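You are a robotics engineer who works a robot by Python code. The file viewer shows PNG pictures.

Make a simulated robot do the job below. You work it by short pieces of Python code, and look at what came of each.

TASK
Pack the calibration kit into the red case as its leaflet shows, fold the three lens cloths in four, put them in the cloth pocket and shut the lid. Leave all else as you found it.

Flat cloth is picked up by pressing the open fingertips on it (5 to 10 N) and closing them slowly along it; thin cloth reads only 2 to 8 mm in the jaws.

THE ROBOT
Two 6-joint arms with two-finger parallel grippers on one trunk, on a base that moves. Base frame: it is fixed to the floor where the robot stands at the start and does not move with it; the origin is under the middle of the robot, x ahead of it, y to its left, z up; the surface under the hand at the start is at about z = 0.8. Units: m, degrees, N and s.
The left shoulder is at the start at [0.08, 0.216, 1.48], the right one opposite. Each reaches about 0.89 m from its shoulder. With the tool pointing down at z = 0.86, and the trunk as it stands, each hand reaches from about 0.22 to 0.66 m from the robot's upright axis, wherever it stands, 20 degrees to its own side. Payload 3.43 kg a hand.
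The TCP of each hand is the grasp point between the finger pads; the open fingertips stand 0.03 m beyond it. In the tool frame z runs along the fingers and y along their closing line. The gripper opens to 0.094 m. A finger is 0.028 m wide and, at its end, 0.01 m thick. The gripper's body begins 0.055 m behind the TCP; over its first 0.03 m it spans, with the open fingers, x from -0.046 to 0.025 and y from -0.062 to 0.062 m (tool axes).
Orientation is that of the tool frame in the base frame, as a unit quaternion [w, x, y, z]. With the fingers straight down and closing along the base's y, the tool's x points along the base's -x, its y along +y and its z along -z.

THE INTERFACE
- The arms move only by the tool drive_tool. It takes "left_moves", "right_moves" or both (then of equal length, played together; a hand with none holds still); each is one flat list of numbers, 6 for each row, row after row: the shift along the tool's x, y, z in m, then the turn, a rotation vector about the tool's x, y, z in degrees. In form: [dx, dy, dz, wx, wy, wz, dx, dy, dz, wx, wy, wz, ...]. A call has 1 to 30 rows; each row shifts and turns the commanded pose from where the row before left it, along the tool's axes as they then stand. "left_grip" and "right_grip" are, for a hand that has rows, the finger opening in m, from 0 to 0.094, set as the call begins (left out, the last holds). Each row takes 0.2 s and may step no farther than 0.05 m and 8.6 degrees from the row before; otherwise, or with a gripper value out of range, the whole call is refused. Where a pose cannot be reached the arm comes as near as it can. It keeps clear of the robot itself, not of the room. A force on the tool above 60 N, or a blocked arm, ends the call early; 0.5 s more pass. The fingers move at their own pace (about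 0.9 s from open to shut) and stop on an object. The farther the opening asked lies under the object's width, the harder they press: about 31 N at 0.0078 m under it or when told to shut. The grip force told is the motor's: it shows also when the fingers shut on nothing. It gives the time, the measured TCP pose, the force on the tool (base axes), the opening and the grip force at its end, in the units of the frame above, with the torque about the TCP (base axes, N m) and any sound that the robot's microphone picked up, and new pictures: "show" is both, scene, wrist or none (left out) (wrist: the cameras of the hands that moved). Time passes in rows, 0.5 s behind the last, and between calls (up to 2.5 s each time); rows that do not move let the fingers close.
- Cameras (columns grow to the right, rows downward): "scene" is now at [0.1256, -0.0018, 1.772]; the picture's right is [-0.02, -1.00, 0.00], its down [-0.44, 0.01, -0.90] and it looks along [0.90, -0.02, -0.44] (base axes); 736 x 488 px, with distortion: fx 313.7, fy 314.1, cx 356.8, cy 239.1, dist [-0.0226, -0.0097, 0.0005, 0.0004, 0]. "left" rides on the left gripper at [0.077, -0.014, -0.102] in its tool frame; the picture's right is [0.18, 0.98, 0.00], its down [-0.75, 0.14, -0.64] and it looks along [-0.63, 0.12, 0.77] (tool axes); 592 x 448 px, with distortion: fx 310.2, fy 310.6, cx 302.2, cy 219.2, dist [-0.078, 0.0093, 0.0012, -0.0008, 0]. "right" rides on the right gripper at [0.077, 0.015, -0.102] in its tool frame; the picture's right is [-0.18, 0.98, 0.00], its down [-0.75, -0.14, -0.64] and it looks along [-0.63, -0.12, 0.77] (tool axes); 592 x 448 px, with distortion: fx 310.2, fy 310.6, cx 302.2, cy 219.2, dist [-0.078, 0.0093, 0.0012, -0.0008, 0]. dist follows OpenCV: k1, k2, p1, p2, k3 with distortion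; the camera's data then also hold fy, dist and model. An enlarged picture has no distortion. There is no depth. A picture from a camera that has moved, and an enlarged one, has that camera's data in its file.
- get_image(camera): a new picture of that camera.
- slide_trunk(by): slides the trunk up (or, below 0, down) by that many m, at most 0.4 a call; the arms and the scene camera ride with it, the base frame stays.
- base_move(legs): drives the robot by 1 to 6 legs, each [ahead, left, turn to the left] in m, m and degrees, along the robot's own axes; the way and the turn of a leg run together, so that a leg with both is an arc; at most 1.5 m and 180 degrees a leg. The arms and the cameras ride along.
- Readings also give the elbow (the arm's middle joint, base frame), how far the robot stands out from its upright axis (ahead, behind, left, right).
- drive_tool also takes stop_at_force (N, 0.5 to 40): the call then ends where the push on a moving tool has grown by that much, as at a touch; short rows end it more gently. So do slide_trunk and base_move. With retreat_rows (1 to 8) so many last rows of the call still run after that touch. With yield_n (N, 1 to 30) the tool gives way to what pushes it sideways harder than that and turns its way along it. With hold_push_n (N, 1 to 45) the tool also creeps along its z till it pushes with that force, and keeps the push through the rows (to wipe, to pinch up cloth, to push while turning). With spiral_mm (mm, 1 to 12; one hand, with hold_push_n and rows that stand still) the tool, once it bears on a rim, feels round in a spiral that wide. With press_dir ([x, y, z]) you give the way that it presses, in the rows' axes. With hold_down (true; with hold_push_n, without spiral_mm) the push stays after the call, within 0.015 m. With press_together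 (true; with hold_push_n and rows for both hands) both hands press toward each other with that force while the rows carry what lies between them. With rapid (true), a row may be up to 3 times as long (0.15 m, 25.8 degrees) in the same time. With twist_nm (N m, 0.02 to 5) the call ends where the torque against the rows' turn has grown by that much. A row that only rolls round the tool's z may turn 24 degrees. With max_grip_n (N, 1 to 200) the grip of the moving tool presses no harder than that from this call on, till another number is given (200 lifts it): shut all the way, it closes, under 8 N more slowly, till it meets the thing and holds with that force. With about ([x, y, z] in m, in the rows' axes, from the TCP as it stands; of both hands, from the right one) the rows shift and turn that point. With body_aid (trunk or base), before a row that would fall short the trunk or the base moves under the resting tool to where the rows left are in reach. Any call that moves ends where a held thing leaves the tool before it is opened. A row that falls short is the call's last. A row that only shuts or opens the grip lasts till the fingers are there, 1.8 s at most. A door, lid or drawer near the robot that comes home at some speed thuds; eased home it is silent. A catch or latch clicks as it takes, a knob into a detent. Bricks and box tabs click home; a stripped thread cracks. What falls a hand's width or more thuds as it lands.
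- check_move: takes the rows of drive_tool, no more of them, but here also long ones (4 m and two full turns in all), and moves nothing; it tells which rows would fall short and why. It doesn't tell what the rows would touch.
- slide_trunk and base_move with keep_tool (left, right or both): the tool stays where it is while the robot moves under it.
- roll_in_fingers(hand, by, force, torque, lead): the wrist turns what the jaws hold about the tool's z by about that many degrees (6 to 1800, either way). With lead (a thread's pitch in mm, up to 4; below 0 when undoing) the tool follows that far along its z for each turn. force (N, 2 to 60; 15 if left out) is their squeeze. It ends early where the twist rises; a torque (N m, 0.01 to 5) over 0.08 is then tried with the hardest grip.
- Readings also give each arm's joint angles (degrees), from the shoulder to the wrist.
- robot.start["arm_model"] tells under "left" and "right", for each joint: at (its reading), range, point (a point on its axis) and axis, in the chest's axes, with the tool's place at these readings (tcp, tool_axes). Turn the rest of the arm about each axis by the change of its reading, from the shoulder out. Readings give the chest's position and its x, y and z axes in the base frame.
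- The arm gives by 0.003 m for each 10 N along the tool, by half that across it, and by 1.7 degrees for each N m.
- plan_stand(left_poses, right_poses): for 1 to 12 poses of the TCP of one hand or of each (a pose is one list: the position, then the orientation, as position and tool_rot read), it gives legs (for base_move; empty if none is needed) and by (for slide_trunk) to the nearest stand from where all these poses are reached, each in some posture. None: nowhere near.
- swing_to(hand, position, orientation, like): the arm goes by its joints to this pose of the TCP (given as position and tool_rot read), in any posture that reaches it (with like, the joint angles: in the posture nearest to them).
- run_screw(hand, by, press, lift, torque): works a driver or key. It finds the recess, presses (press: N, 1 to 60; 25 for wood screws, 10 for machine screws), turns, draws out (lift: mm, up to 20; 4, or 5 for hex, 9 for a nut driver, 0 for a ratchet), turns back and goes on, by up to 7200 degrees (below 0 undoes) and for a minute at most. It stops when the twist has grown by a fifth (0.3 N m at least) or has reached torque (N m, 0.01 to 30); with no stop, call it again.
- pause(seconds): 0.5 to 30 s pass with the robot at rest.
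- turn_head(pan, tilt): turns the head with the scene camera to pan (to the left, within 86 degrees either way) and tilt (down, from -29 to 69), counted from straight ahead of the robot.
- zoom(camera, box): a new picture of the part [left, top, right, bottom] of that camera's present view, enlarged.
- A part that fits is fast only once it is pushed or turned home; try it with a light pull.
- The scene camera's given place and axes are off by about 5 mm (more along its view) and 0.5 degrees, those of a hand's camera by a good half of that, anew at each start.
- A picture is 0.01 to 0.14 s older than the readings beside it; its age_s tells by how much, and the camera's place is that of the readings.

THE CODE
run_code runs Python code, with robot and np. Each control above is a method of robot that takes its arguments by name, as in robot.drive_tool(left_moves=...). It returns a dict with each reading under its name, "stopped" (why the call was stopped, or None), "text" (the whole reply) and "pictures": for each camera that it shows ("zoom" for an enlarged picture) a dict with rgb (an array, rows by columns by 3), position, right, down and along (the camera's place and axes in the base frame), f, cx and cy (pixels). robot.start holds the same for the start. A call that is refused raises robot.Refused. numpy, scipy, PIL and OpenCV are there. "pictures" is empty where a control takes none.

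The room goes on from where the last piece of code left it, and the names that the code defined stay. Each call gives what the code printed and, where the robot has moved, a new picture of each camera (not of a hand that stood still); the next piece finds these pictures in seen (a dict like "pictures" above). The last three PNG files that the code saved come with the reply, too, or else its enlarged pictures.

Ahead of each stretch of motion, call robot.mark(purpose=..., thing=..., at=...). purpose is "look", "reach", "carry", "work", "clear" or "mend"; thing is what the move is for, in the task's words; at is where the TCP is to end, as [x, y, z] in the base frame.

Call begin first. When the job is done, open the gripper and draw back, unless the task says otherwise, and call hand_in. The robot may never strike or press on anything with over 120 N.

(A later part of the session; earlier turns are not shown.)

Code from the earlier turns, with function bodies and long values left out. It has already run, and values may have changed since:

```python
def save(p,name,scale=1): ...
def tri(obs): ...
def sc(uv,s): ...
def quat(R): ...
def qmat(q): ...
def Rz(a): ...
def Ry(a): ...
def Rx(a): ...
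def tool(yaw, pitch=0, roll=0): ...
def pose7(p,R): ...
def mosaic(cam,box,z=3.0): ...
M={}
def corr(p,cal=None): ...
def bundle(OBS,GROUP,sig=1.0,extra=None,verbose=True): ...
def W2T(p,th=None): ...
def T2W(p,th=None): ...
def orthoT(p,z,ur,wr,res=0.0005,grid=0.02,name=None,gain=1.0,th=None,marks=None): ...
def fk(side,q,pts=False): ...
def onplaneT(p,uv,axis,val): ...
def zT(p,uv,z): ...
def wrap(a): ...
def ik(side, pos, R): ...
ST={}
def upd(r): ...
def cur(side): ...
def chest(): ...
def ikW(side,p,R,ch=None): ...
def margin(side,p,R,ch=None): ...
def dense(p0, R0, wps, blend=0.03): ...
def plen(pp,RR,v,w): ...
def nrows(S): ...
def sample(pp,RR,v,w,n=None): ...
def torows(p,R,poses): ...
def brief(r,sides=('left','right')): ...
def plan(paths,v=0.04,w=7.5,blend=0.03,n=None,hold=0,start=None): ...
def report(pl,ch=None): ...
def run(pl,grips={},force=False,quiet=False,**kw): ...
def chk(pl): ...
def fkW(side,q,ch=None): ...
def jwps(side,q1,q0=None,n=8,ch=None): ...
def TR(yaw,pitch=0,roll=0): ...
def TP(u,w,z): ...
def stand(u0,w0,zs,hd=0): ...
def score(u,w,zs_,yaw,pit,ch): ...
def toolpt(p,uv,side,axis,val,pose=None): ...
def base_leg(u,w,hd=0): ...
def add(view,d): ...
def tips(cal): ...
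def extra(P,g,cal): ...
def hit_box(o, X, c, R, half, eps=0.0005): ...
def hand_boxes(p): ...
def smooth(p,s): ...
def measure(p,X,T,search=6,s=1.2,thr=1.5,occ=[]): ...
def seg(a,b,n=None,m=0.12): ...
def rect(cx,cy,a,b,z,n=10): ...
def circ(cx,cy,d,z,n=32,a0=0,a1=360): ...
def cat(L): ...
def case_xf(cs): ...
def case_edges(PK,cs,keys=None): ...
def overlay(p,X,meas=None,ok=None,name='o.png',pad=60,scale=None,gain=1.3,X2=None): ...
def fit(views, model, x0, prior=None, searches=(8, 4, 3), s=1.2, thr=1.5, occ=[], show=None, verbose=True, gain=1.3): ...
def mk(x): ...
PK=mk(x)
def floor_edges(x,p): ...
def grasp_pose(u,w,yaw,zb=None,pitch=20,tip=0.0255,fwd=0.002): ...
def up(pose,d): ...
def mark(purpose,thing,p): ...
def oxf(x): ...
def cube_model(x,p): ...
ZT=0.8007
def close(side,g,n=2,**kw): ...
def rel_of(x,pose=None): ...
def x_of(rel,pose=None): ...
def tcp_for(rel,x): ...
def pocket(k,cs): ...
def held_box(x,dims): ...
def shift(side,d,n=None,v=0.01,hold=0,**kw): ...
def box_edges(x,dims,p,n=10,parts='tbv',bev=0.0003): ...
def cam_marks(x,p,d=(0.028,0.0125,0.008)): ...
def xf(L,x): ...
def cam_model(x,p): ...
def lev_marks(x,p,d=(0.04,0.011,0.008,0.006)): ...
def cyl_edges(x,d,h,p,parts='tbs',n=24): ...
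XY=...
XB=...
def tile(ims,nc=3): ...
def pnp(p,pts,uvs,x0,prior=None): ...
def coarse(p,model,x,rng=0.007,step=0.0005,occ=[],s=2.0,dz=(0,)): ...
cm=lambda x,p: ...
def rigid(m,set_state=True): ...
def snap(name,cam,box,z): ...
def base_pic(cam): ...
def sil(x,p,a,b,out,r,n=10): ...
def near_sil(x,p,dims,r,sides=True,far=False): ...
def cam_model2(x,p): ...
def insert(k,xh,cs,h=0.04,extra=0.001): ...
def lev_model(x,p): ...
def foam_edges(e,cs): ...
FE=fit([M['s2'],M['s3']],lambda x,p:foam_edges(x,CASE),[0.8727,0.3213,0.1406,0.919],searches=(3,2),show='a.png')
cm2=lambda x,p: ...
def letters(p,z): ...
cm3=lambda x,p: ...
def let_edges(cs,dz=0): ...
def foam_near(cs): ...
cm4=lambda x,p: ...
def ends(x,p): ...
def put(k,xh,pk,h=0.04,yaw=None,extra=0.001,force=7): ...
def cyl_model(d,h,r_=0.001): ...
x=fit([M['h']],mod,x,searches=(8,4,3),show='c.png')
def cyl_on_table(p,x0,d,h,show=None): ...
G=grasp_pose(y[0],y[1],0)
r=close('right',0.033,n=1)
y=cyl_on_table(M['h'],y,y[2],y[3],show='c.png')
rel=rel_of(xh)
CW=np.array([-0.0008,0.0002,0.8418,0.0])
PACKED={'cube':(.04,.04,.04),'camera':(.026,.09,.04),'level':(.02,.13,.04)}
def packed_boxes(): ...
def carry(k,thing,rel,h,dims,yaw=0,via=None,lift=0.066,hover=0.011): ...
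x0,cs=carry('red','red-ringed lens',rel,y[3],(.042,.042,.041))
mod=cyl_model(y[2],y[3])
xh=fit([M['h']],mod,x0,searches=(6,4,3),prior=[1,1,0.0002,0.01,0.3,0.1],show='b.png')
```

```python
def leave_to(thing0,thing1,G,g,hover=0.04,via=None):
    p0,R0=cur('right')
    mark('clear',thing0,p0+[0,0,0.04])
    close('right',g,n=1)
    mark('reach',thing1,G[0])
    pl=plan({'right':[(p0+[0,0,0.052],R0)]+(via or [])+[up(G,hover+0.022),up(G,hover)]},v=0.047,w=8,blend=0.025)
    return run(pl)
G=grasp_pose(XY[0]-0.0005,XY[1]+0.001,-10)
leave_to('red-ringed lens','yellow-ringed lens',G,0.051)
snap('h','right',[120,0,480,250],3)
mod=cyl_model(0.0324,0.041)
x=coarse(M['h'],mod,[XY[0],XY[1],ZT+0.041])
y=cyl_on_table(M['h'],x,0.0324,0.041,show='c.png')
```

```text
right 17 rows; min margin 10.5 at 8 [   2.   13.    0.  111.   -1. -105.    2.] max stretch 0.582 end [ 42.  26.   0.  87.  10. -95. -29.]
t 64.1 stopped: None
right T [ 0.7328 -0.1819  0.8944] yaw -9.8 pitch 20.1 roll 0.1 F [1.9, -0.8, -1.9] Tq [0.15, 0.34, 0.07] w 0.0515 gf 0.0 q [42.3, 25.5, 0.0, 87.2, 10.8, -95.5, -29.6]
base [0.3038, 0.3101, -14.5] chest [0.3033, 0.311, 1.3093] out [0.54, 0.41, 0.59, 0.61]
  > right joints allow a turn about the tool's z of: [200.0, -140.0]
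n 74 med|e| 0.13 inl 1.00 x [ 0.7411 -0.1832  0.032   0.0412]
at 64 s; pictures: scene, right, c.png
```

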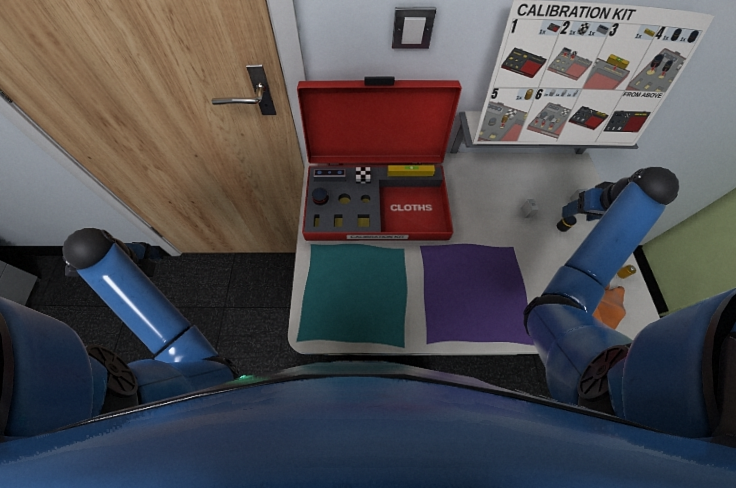

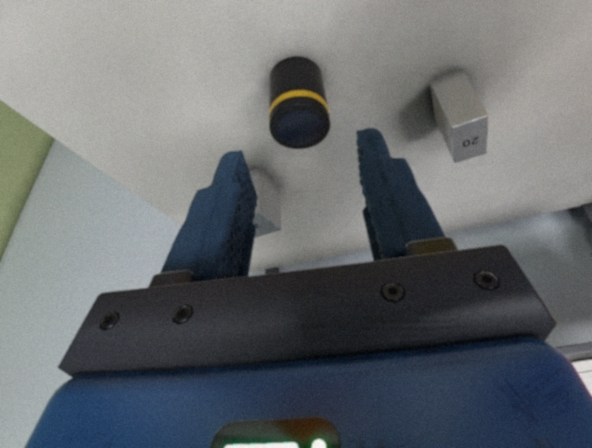

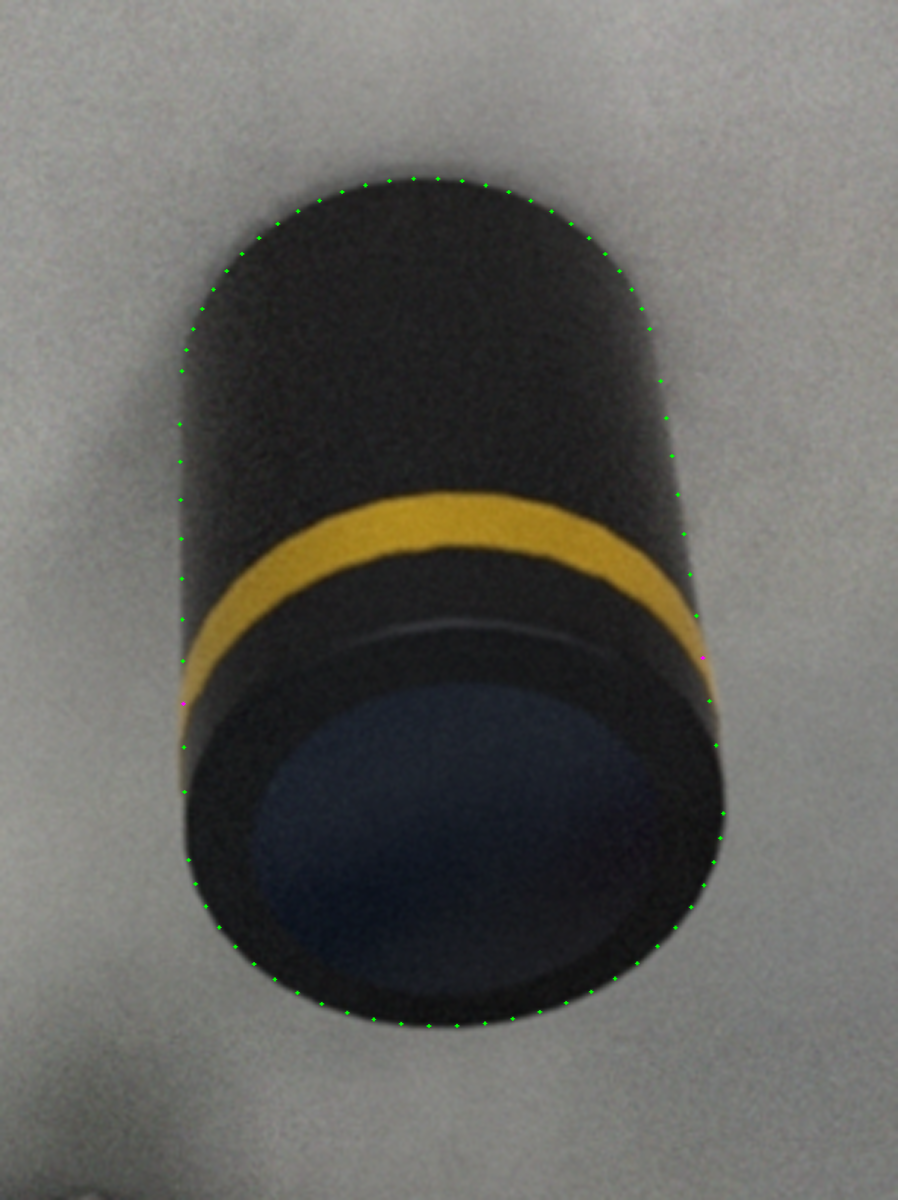

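```python
PACKED['red']=(.042,.042,.041)
def pick_cyl(y,yaw,g,tip=0.0255):
    G=grasp_pose(y[0],y[1],yaw,tip=tip)
    run(plan({'right':[G]},v=0.02),quiet=True)
    r=close('right',g,n=1); brief(r,['right'])
    snap('h','right',[190,0,410,260],3)
    y2=cyl_on_table(M['h'],y,y[2],y[3],show='a.png')
    rel=rel_of(np.array([y2[0],y2[1],ZT+y2[3],yaw,0,0]));print(rel[0])
    assert abs(ST['right_gripper_width']-y[2])<0.004
    return y2,rel
y,rel=pick_cyl(y,-10,0.023)
x0,cs=carry('yellow','yellow-ringed lens',rel,y[3],(.032,.032,.041))
mod=cyl_model(y[2],y[3])
xh=fit([M['h']],mod,x0,searches=(6,4,3),prior=[1,1,0.0002,0.01,0.3,0.1],show='b.png')
```

```text
right 4 rows; min margin 20.7 at 0 [ 42.  25.   0.  86.  11. -94. -30.] max stretch 0.562 end [ 42.  24.   0.  82.  10. -89. -31.]
t 65.9 stopped: None
right T [ 0.7329 -0.1822  0.8544] yaw -10.4 pitch 20.1 roll 0.1 F [1.4, -0.1, -0.9] Tq [0.04, 0.31, 0.11] w 0.0308 gf 22.6 q [42.2, 24.0, 0.0, 82.3, 10.5, -89.0, -30.2]
base [0.3038, 0.3101, -14.5] chest [0.3032, 0.3106, 1.3093] out [0.54, 0.41, 0.59, 0.61]
  > right joints allow a turn about the tool's z of: [200.0, -140.0]
n 51 med|e| 0.17 inl 0.98 x [ 0.7414 -0.1837  0.032   0.0414]
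[-0.0039  0.      0.0145]
right 16 rows; min margin 10.2 at 8 [   2.   14.    0.  111.   -1. -105.    3.] max stretch 0.551 end [-30.  27.   0.  87. -10. -96.  28.]
t 69.6 stopped: None
right T [0.7958 0.4182 0.9034] yaw -0.1 pitch 20.2 roll -0.0 F [0.9, -0.7, -1.1] Tq [0.08, 0.26, 0.14] w 0.0306 gf 31.0 q [-30.6, 26.6, 0.0, 87.2, -10.3, -96.1, 28.2]
base [0.3038, 0.3101, -14.5] chest [0.3031, 0.3101, 1.3093] out [0.61, 0.41, 0.58, 0.35]
  > right joints allow a turn about the tool's z of: [140.0, -200.0]
n 90 med|e| 0.20 inl 0.98 x [-0.0003  0.0002  0.8419 -0.0532]
pocket [0.8071 0.4175 0.8419] part [ 0.8044  0.4183  0.8911  0.2802 -0.1102 -0.0789]
n 50 med|e| 0.31 inl 0.92 x [ 0.8043  0.4182  0.8912  0.2802  0.0133 -0.0867]
at 70 s; pictures: scene, right, a.png, c.png, b.png
```

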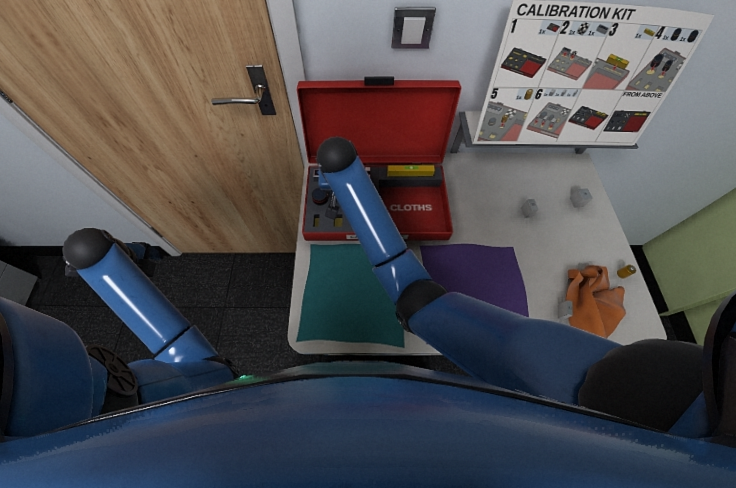

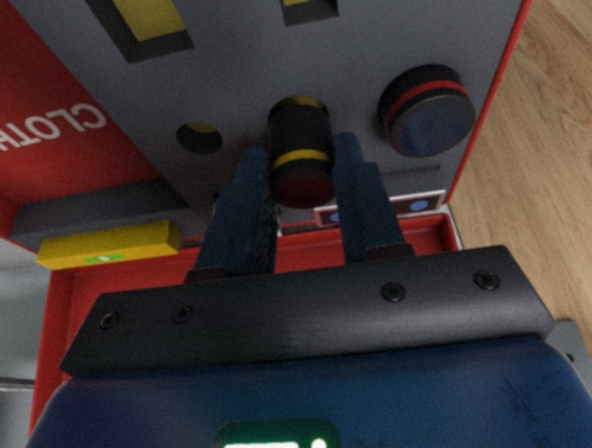

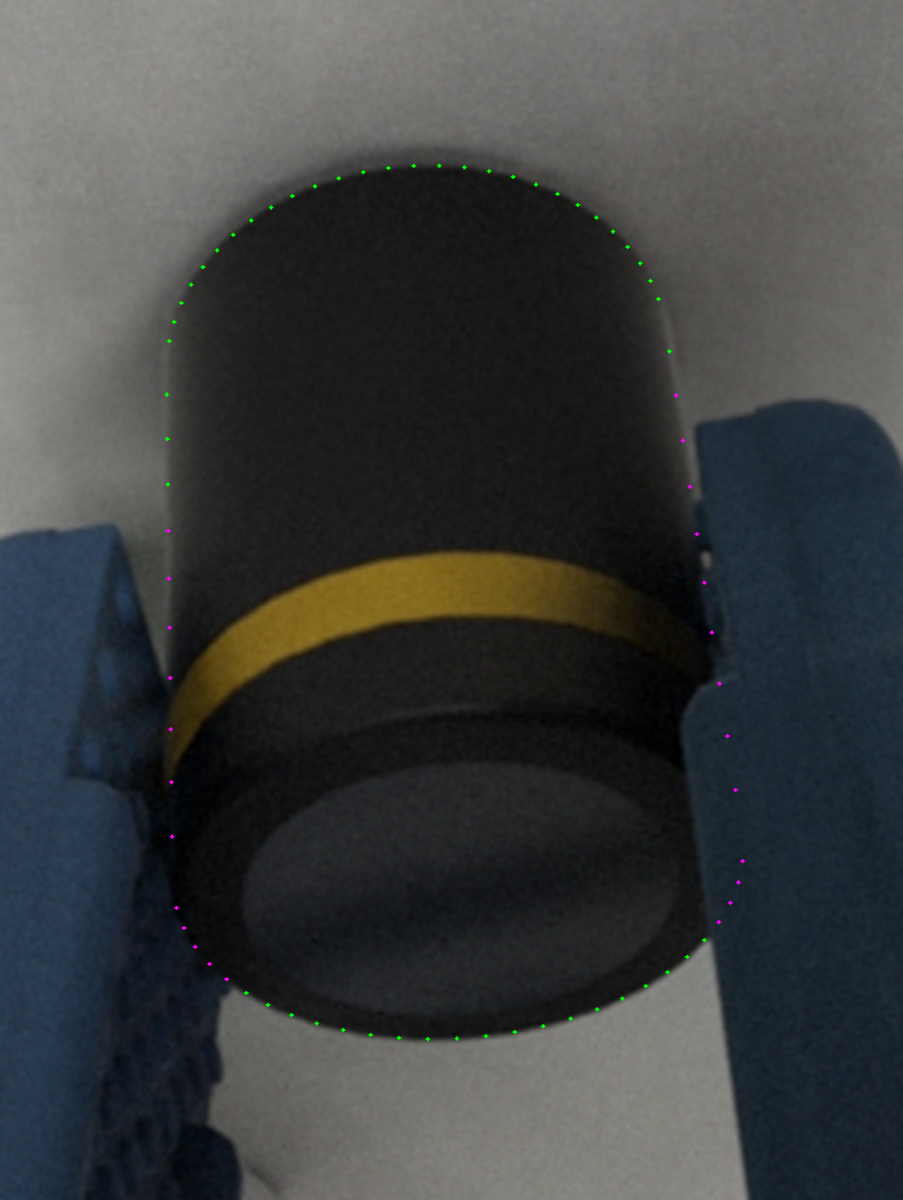

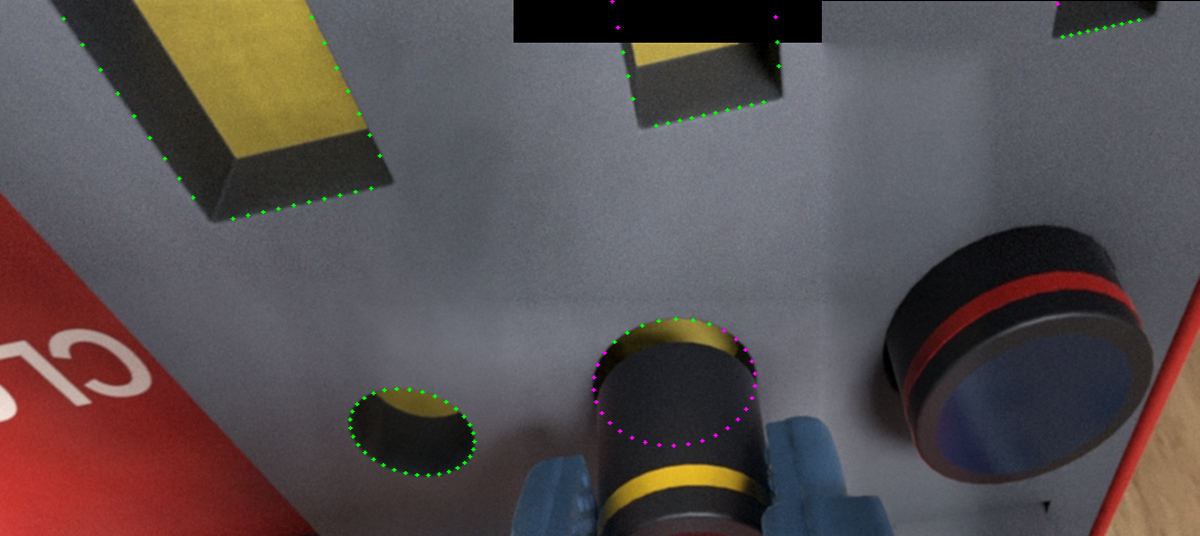

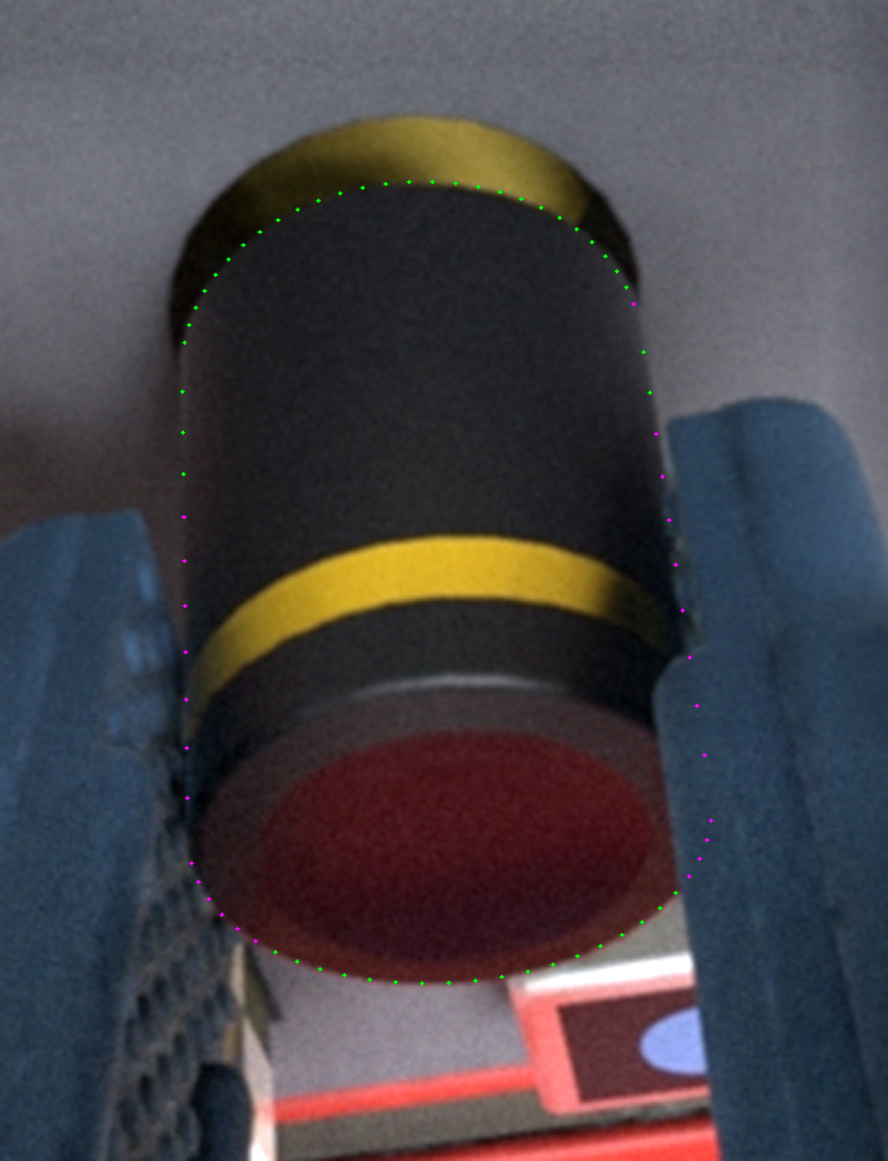

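```python
gap=put('yellow',xh,pocket('yellow',cs)-[0.0003,0,0],h=y[3],yaw=xh[3])
save(base_pic('right'),'a.png')
if gap<0.001:
    PACKED['yellow']=(.032,.032,.041)
    G=grasp_pose(XB[0],XB[1]+0.002,-35)
    leave_to('yellow-ringed lens','brass piece',G,0.043,via=[(TP(0.74,0.05,0.925),TR(-15,20))])
    snap('h','right',[120,0,480,250],3)
    mod=cyl_model(0.024,0.0355)
    x=coarse(M['h'],mod,[XB[0],XB[1],ZT+0.0355])
    y=cyl_on_table(M['h'],x,0.024,0.0355,show='c.png')
```

```text
t 71.1 stopped: None
right T [0.7988 0.4181 0.8763] yaw -0.2 pitch 20.3 roll -0.1 F [4.3, -0.8, -1.4] Tq [0.02, 0.22, 0.11] w 0.0306 gf 30.9 q [-30.4, 25.7, 0.0, 83.6, -10.3, -91.5, 28.8]
base [0.3039, 0.3101, -14.5] chest [0.3035, 0.3106, 1.3093] out [0.61, 0.41, 0.59, 0.35]
  > right joints allow a turn about the tool's z of: [140.0, -200.0]
top now [ 0.8074  0.418   0.8641  0.1851 -0.1196 -0.268 ] pocket [0.8068 0.4175 0.8419] gap mm -1.0
right 19 rows; min margin 9.1 at 7 [   3.   12.    0.  114.   -3. -106.    8.] max stretch 0.548 end [ 60.  23.   0.  91.   8. -96. -22.]
t 75.9 stopped: None
right T [ 0.5953 -0.2924  0.894 ] yaw -35.2 pitch 19.9 roll -0.1 F [1.6, -1.4, -0.9] Tq [0.12, 0.32, 0.05] w 0.0427 gf 0.1 q [59.8, 23.1, 0.0, 91.1, 8.1, -95.9, -22.3]
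base [0.3038, 0.3101, -14.5] chest [0.3035, 0.3109, 1.3093] out [0.42, 0.41, 0.59, 0.71]
  > right joints allow a turn about the tool's z of: [190.0, -150.0]
n 76 med|e| 0.21 inl 0.99 x [ 0.601  -0.2978  0.0237  0.0356]
at 76 s; pictures: scene, right, a.png, c.png
```

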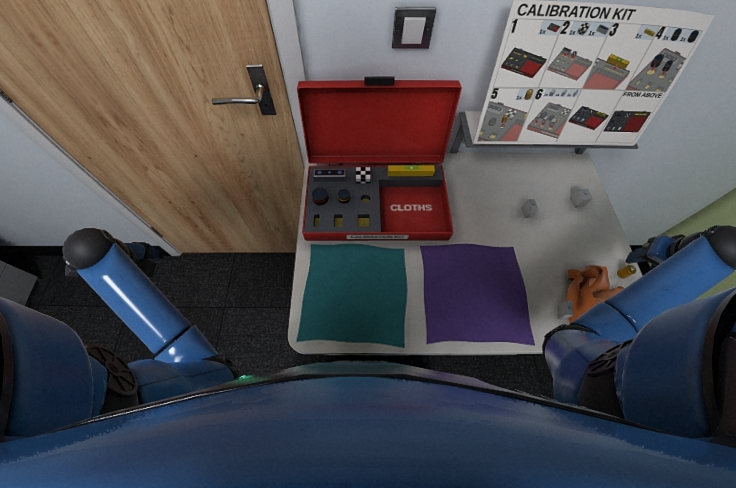

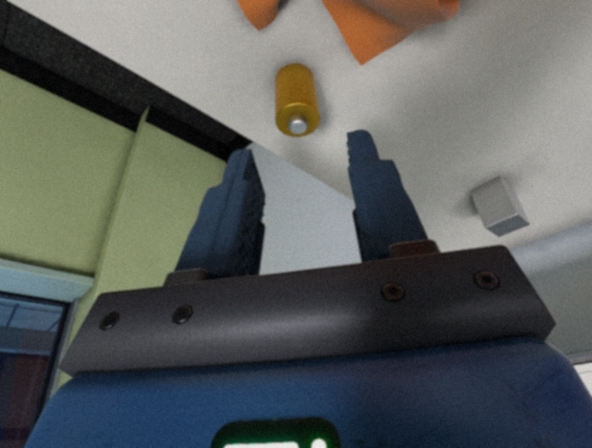

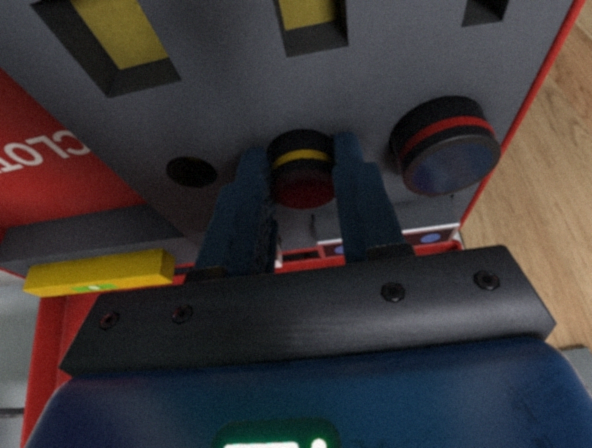

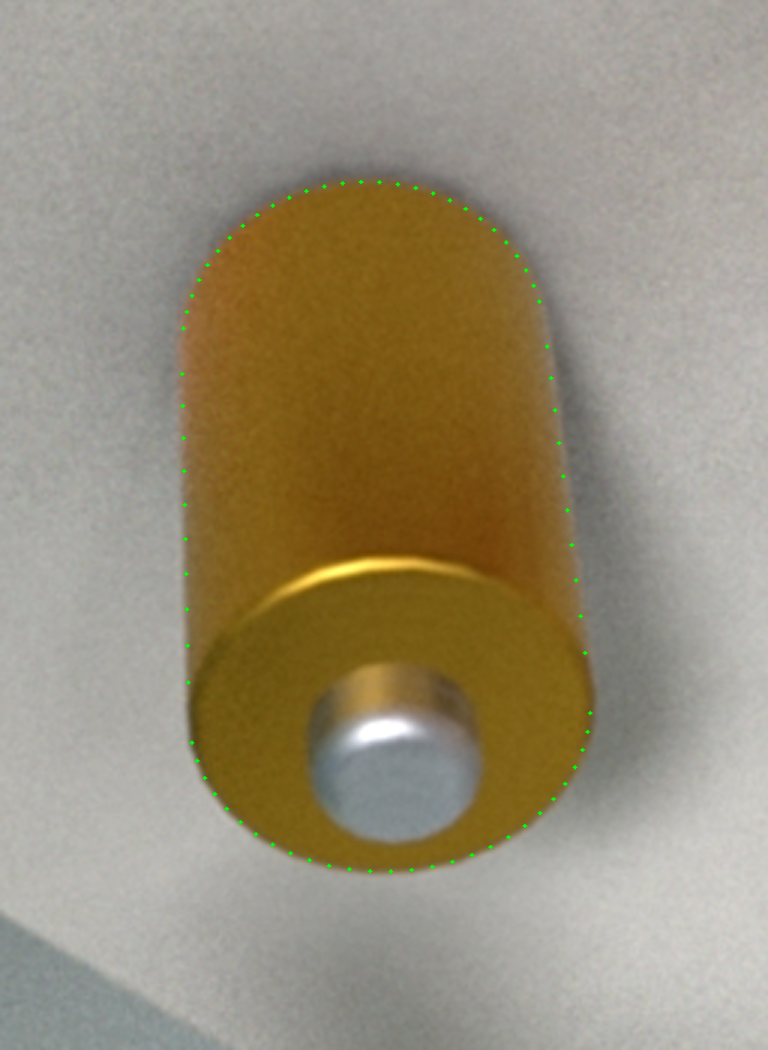

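```python
y,rel=pick_cyl(y,-35,0.015,tip=0.0245)
x0,cs=carry('brass','brass piece',rel,y[3],(.024,.024,.036),via=[(TP(0.73,0.03,0.925),TR(-17,20))],lift=0.07)
mod=cyl_model(y[2],y[3])
xh=fit([M['h']],mod,x0,searches=(6,4,3),prior=[1,1,0.0002,0.01,0.3,0.1],show='b.png')
```

```text
right 4 rows; min margin 20.3 at 0 [ 60.  23.   0.  90.   8. -95. -23.] max stretch 0.549 end [ 60.  21.   0.  86.   8. -89. -24.]
t 77.9 stopped: None
right T [ 0.5949 -0.2932  0.8539] yaw -34.6 pitch 20.3 roll 0.2 F [1.9, -0.3, -1.7] Tq [-0.05, 0.24, 0.01] w 0.0229 gf 25.6 q [60.0, 21.4, 0.0, 86.2, 8.6, -89.2, -23.9]
base [0.3038, 0.3102, -14.5] chest [0.3031, 0.3106, 1.3093] out [0.42, 0.41, 0.59, 0.71]
  > right joints allow a turn about the tool's z of: [190.0, -140.0]
n 49 med|e| 0.18 inl 0.98 x [ 0.6018 -0.2978  0.0242  0.0353]
[-0.0017  0.      0.0197]
right 18 rows; min margin 8.8 at 10 [   8.   11.    0.  115.   -2. -106.    5.] max stretch 0.537 end [-24.  23.   0.  94.  -8. -98.  22.]
t 82.0 stopped: None
right T [0.8001 0.3586 0.9029] yaw 0.2 pitch 20.0 roll 0.4 F [2.5, -0.3, -0.7] Tq [0.04, 0.43, -0.01] w 0.0229 gf 25.5 q [-24.0, 23.0, 0.0, 93.0, -7.8, -97.3, 21.8]
base [0.3038, 0.3101, -14.5] chest [0.303, 0.3102, 1.3093] out [0.61, 0.41, 0.58, 0.35]
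  > right joints allow a turn about the tool's z of: [150.0, -190.0]
n 28 med|e| 0.12 inl 0.96 x [-0.      0.0003  0.8416 -0.0073]
pocket [0.8073 0.3596 0.8416] part [ 0.8084  0.3587  0.885  -0.2714  0.2141  0.1608]
n 48 med|e| 0.31 inl 0.96 x [ 0.8102  0.3587  0.885  -0.2714  5.024   0.1588]
at 82 s; pictures: scene, right, a.png, c.png, b.png
```

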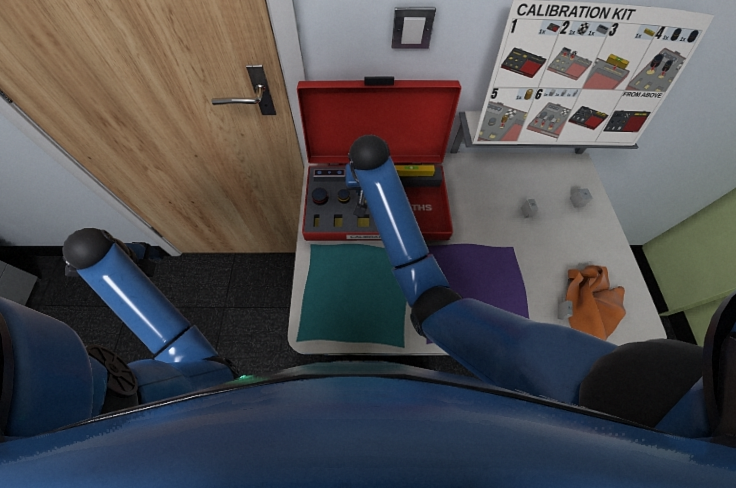

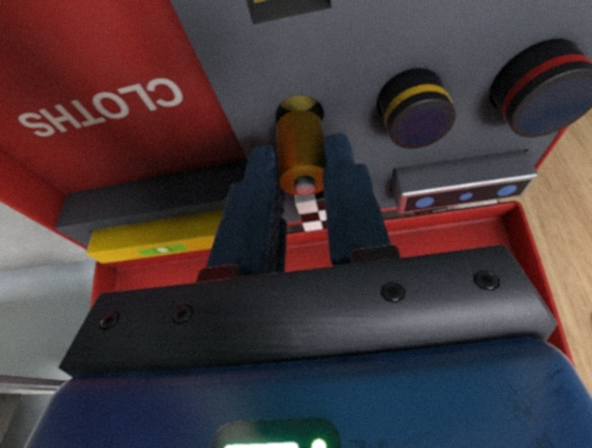

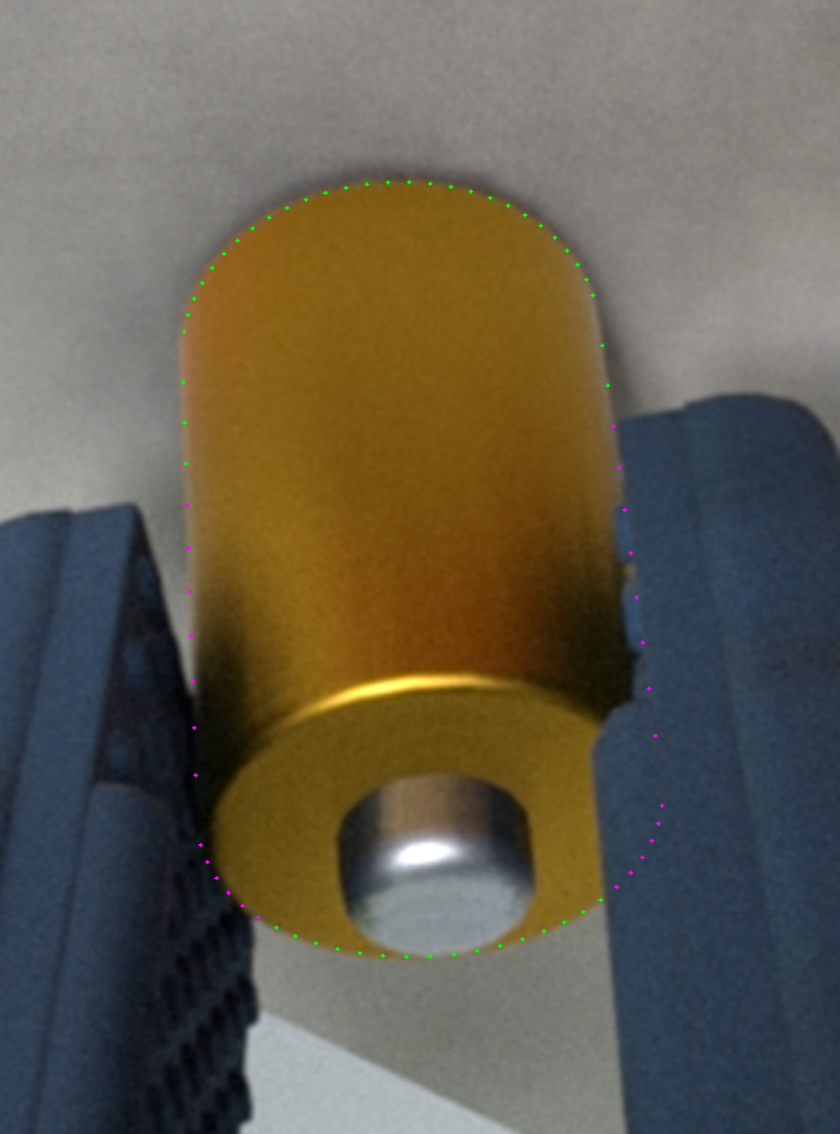

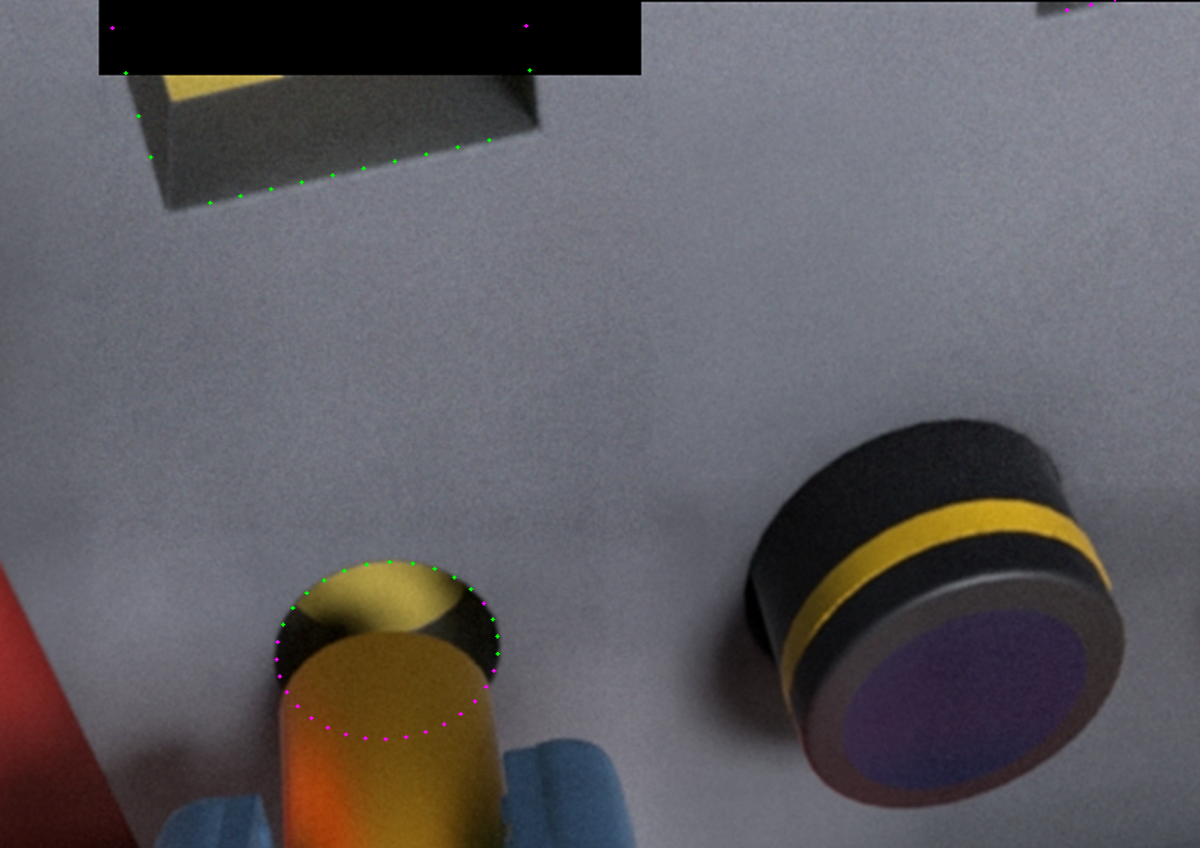

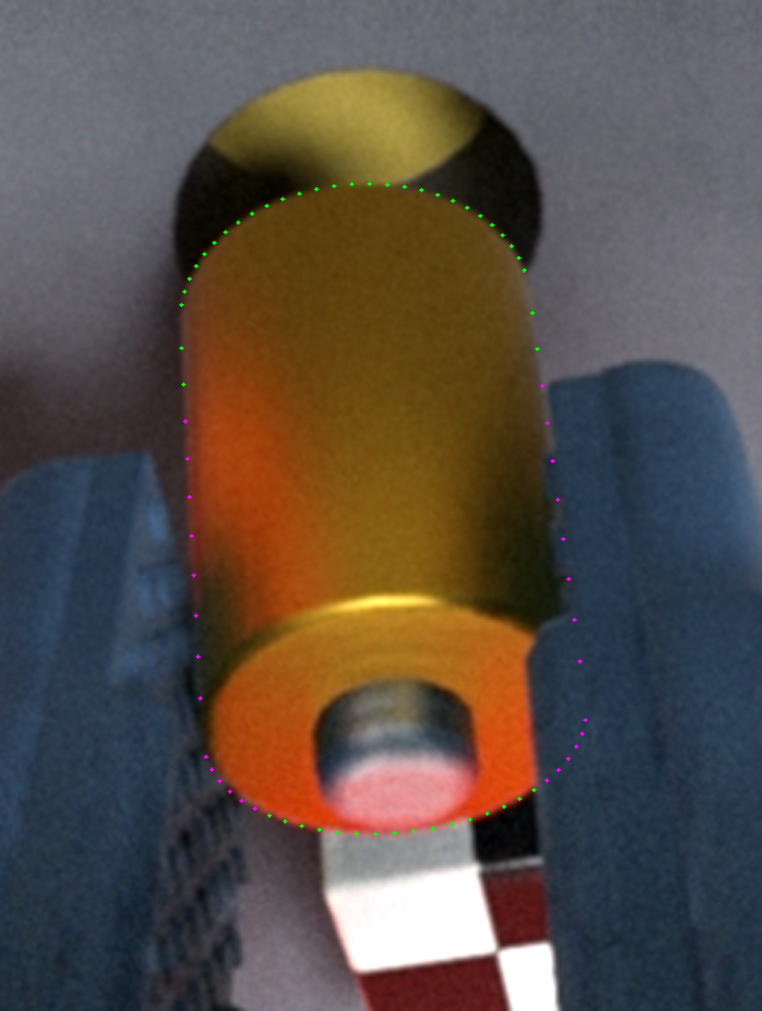

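```python
d=fit([M['h']],lambda x,p:mod(np.r_[x0[:2]+x,x0[2:]],p),[0,0],searches=(6,4,3),show='b.png')
xh=np.r_[x0[:2]+d,x0[2:]]
csf=fit([M['h']],lambda x,p:cat([case_edges(PK,x,['brass','b30','b20']),foam_edges(FE,x)]),cs,searches=(6,3),occ=[held_box(xh,(.024,.024,.036))]+packed_boxes(),prior=[1,1,0.0002,0.1])
print(xh,pocket('brass',csf))
```

```text
n 47 med|e| 0.69 inl 0.72 x [-0.0001 -0.0002]
n 71 med|e| 0.24 inl 0.99 x [-0.0005  0.0002  0.8423 -0.1729]
[ 0.8083  0.3585  0.885  -0.2714  0.2141  0.1608] [0.807  0.3596 0.8423]
at 82 s; pictures: b.png
```

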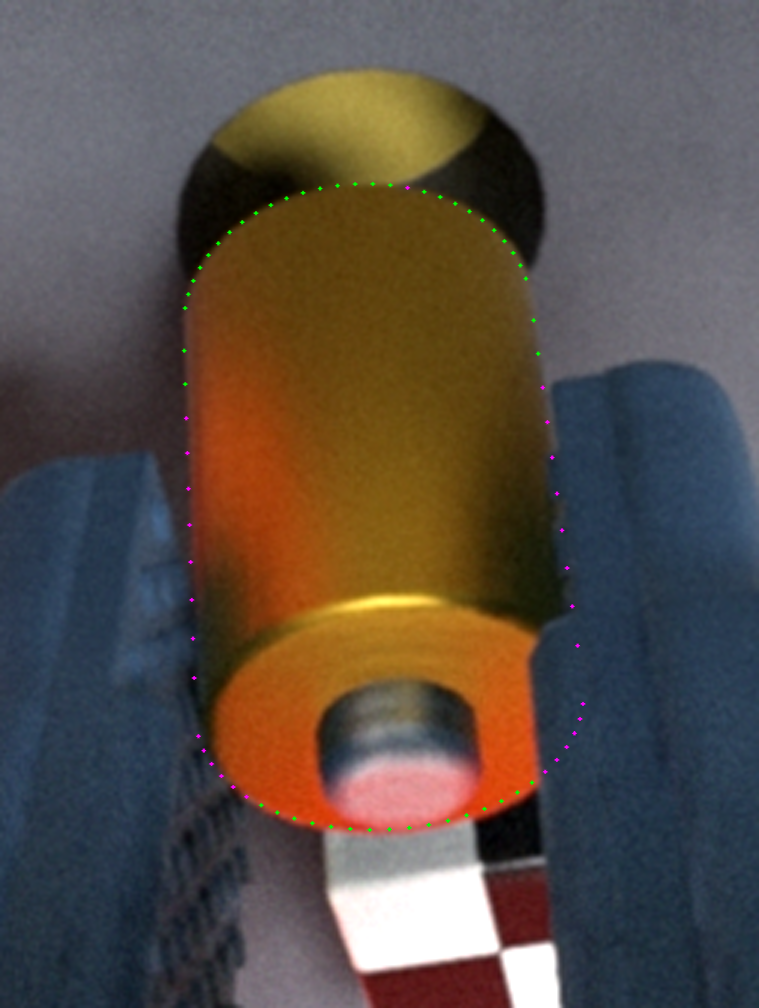

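```python
gap=put('brass',xh,np.array([0.8069,0.3596,0.8419]),h=y[3],yaw=xh[3],extra=0.0005)
BL={}
for k,x0_,b,V in(('b30',[0.8249,-0.2537,0.843,4],0.03,['s2','s3','s4']),('b20',[0.789,-0.096,0.843,5.5],0.02,['s2','s4','r0','r1']),('b12',[0.5034,-0.1085,0.843,-15],0.012,['s1','s3'])):
    VKEY=k
    BL[k]=fit([M[v] for v in V],lambda x,p:box_edges(x[:4],(x[4],x[5],x[2]-0.802),p),x0_+[0.035,b],searches=(5,3,3),prior=[1,1,0.002,5,0.001,0.001])
ims=[]
for k,v in(('b30','s4'),('b20','s4'),('b12','s3')):
    VKEY=k;x=BL[k];ims.append(overlay(M[v],box_edges(x[:4],(x[4],x[5],x[2]-0.802),M[v])[0],name=None,scale=3,pad=20))
save(tile(ims),'a.png')
```

```text
t 83.6 stopped: None
right T [0.7989 0.36   0.8764] yaw 0.2 pitch 20.5 roll -0.2 F [2.3, -1.6, -2.3] Tq [0.18, 0.35, 0.14] w 0.0229 gf 25.3 q [-24.4, 21.4, 0.0, 90.3, -8.6, -93.0, 22.7]
base [0.3038, 0.3101, -14.5] chest [0.3035, 0.3107, 1.3093] out [0.61, 0.41, 0.59, 0.35]
  > right joints allow a turn about the tool's z of: [150.0, -190.0]
top now [ 0.8072  0.3598  0.8586 -0.196  -0.2637 -0.4194] pocket [0.8069 0.3596 0.8419] gap mm -0.5
n 221 med|e| 0.38 inl 0.89 x [ 0.8254 -0.2538  0.8412  5.5041  0.0353  0.0301]
n 250 med|e| 0.38 inl 0.94 x [ 0.7879 -0.0946  0.8432  6.4006  0.0352  0.0203]
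n 139 med|e| 0.42 inl 0.86 x [  0.5036  -0.1072   0.8439 -16.1575   0.0353   0.0123]
at 84 s; pictures: scene, right, a.png
```

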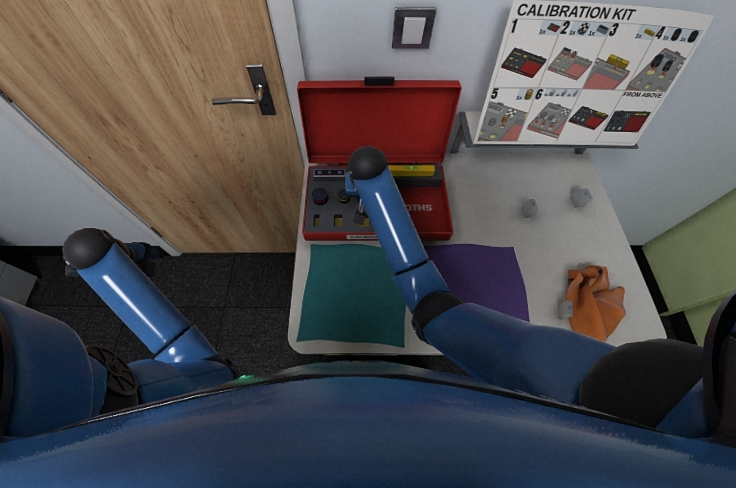

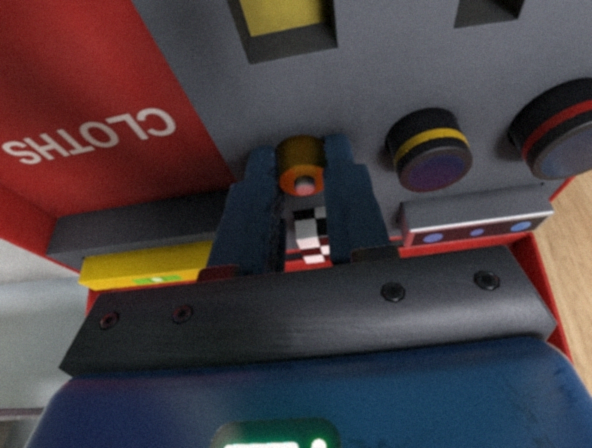

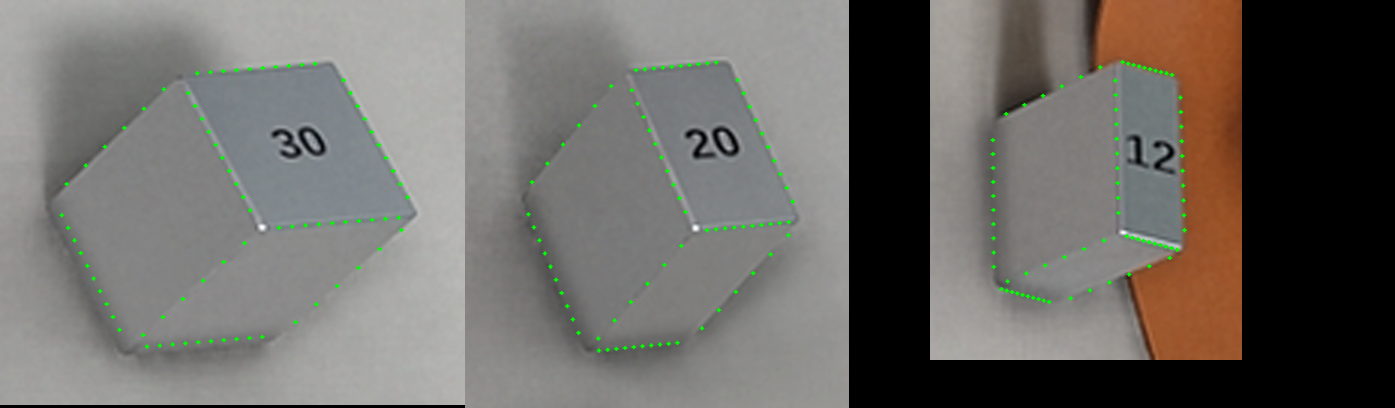

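```python
PACKED['brass']=(.024,.024,.041)
def blk_model(b,h,a=0.035,r_=0.001):
    def f(x,p):
        A,B=a/2-r_,b/2-r_
        L=[near_sil(x,p,(a,b,h),r_,far=True)]
        L+=[sil(x,p,(-A,s*B,-r_),(A,s*B,-r_),(0,s,1),r_,10) for s in(1,-1)]
        return cat(L)
    return f
def blk_on_table(p,x0,b,h,show=None,ph=0.001,searches=(8,4,3)):
    y=fit([p],lambda y,p:blk_model(b,y[3])([y[0],y[1],ZT+y[3],y[2]],p),[x0[0],x0[1],x0[2],h],searches=searches,prior=[1,1,1.0,ph],show=show,thr=1.0)
    return y
x=BL['b30']
G=grasp_pose(x[0]-0.0005,x[1]+0.001,x[3])
leave_to('brass piece','30 mm gauge block',G,0.046)
snap('h','right',[120,0,480,250],3)
x=coarse(M['h'],blk_model(0.03,0.041),[x[0],x[1],ZT+0.041,x[3]],rng=0.005)
y=blk_on_table(M['h'],[x[0],x[1],x[3]],0.03,0.041,show='c.png')
```

```text
right 16 rows; min margin 12.9 at 4 [  -4.   19.    0.  104.   -1. -102.    3.] max stretch 0.658 end [ 43.  50.   0.  44.  15. -81. -49.]
t 88.1 stopped: None
right T [ 0.8161 -0.2537  0.8939] yaw 5.3 pitch 19.9 roll 0.0 F [1.4, 0.3, -1.7] Tq [0.08, 0.28, 0.01] w 0.046 gf 0.0 q [43.3, 49.5, 0.0, 44.3, 15.0, -80.7, -49.2]
base [0.3038, 0.3102, -14.5] chest [0.3033, 0.311, 1.3093] out [0.62, 0.41, 0.59, 0.7]
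  > right joints allow a turn about the tool's z of: [220.0, -120.0]
n 67 med|e| 0.18 inl 0.97 x [ 0.8229 -0.2521  5.7802  0.042 ]
at 88 s; pictures: scene, right, c.png
```

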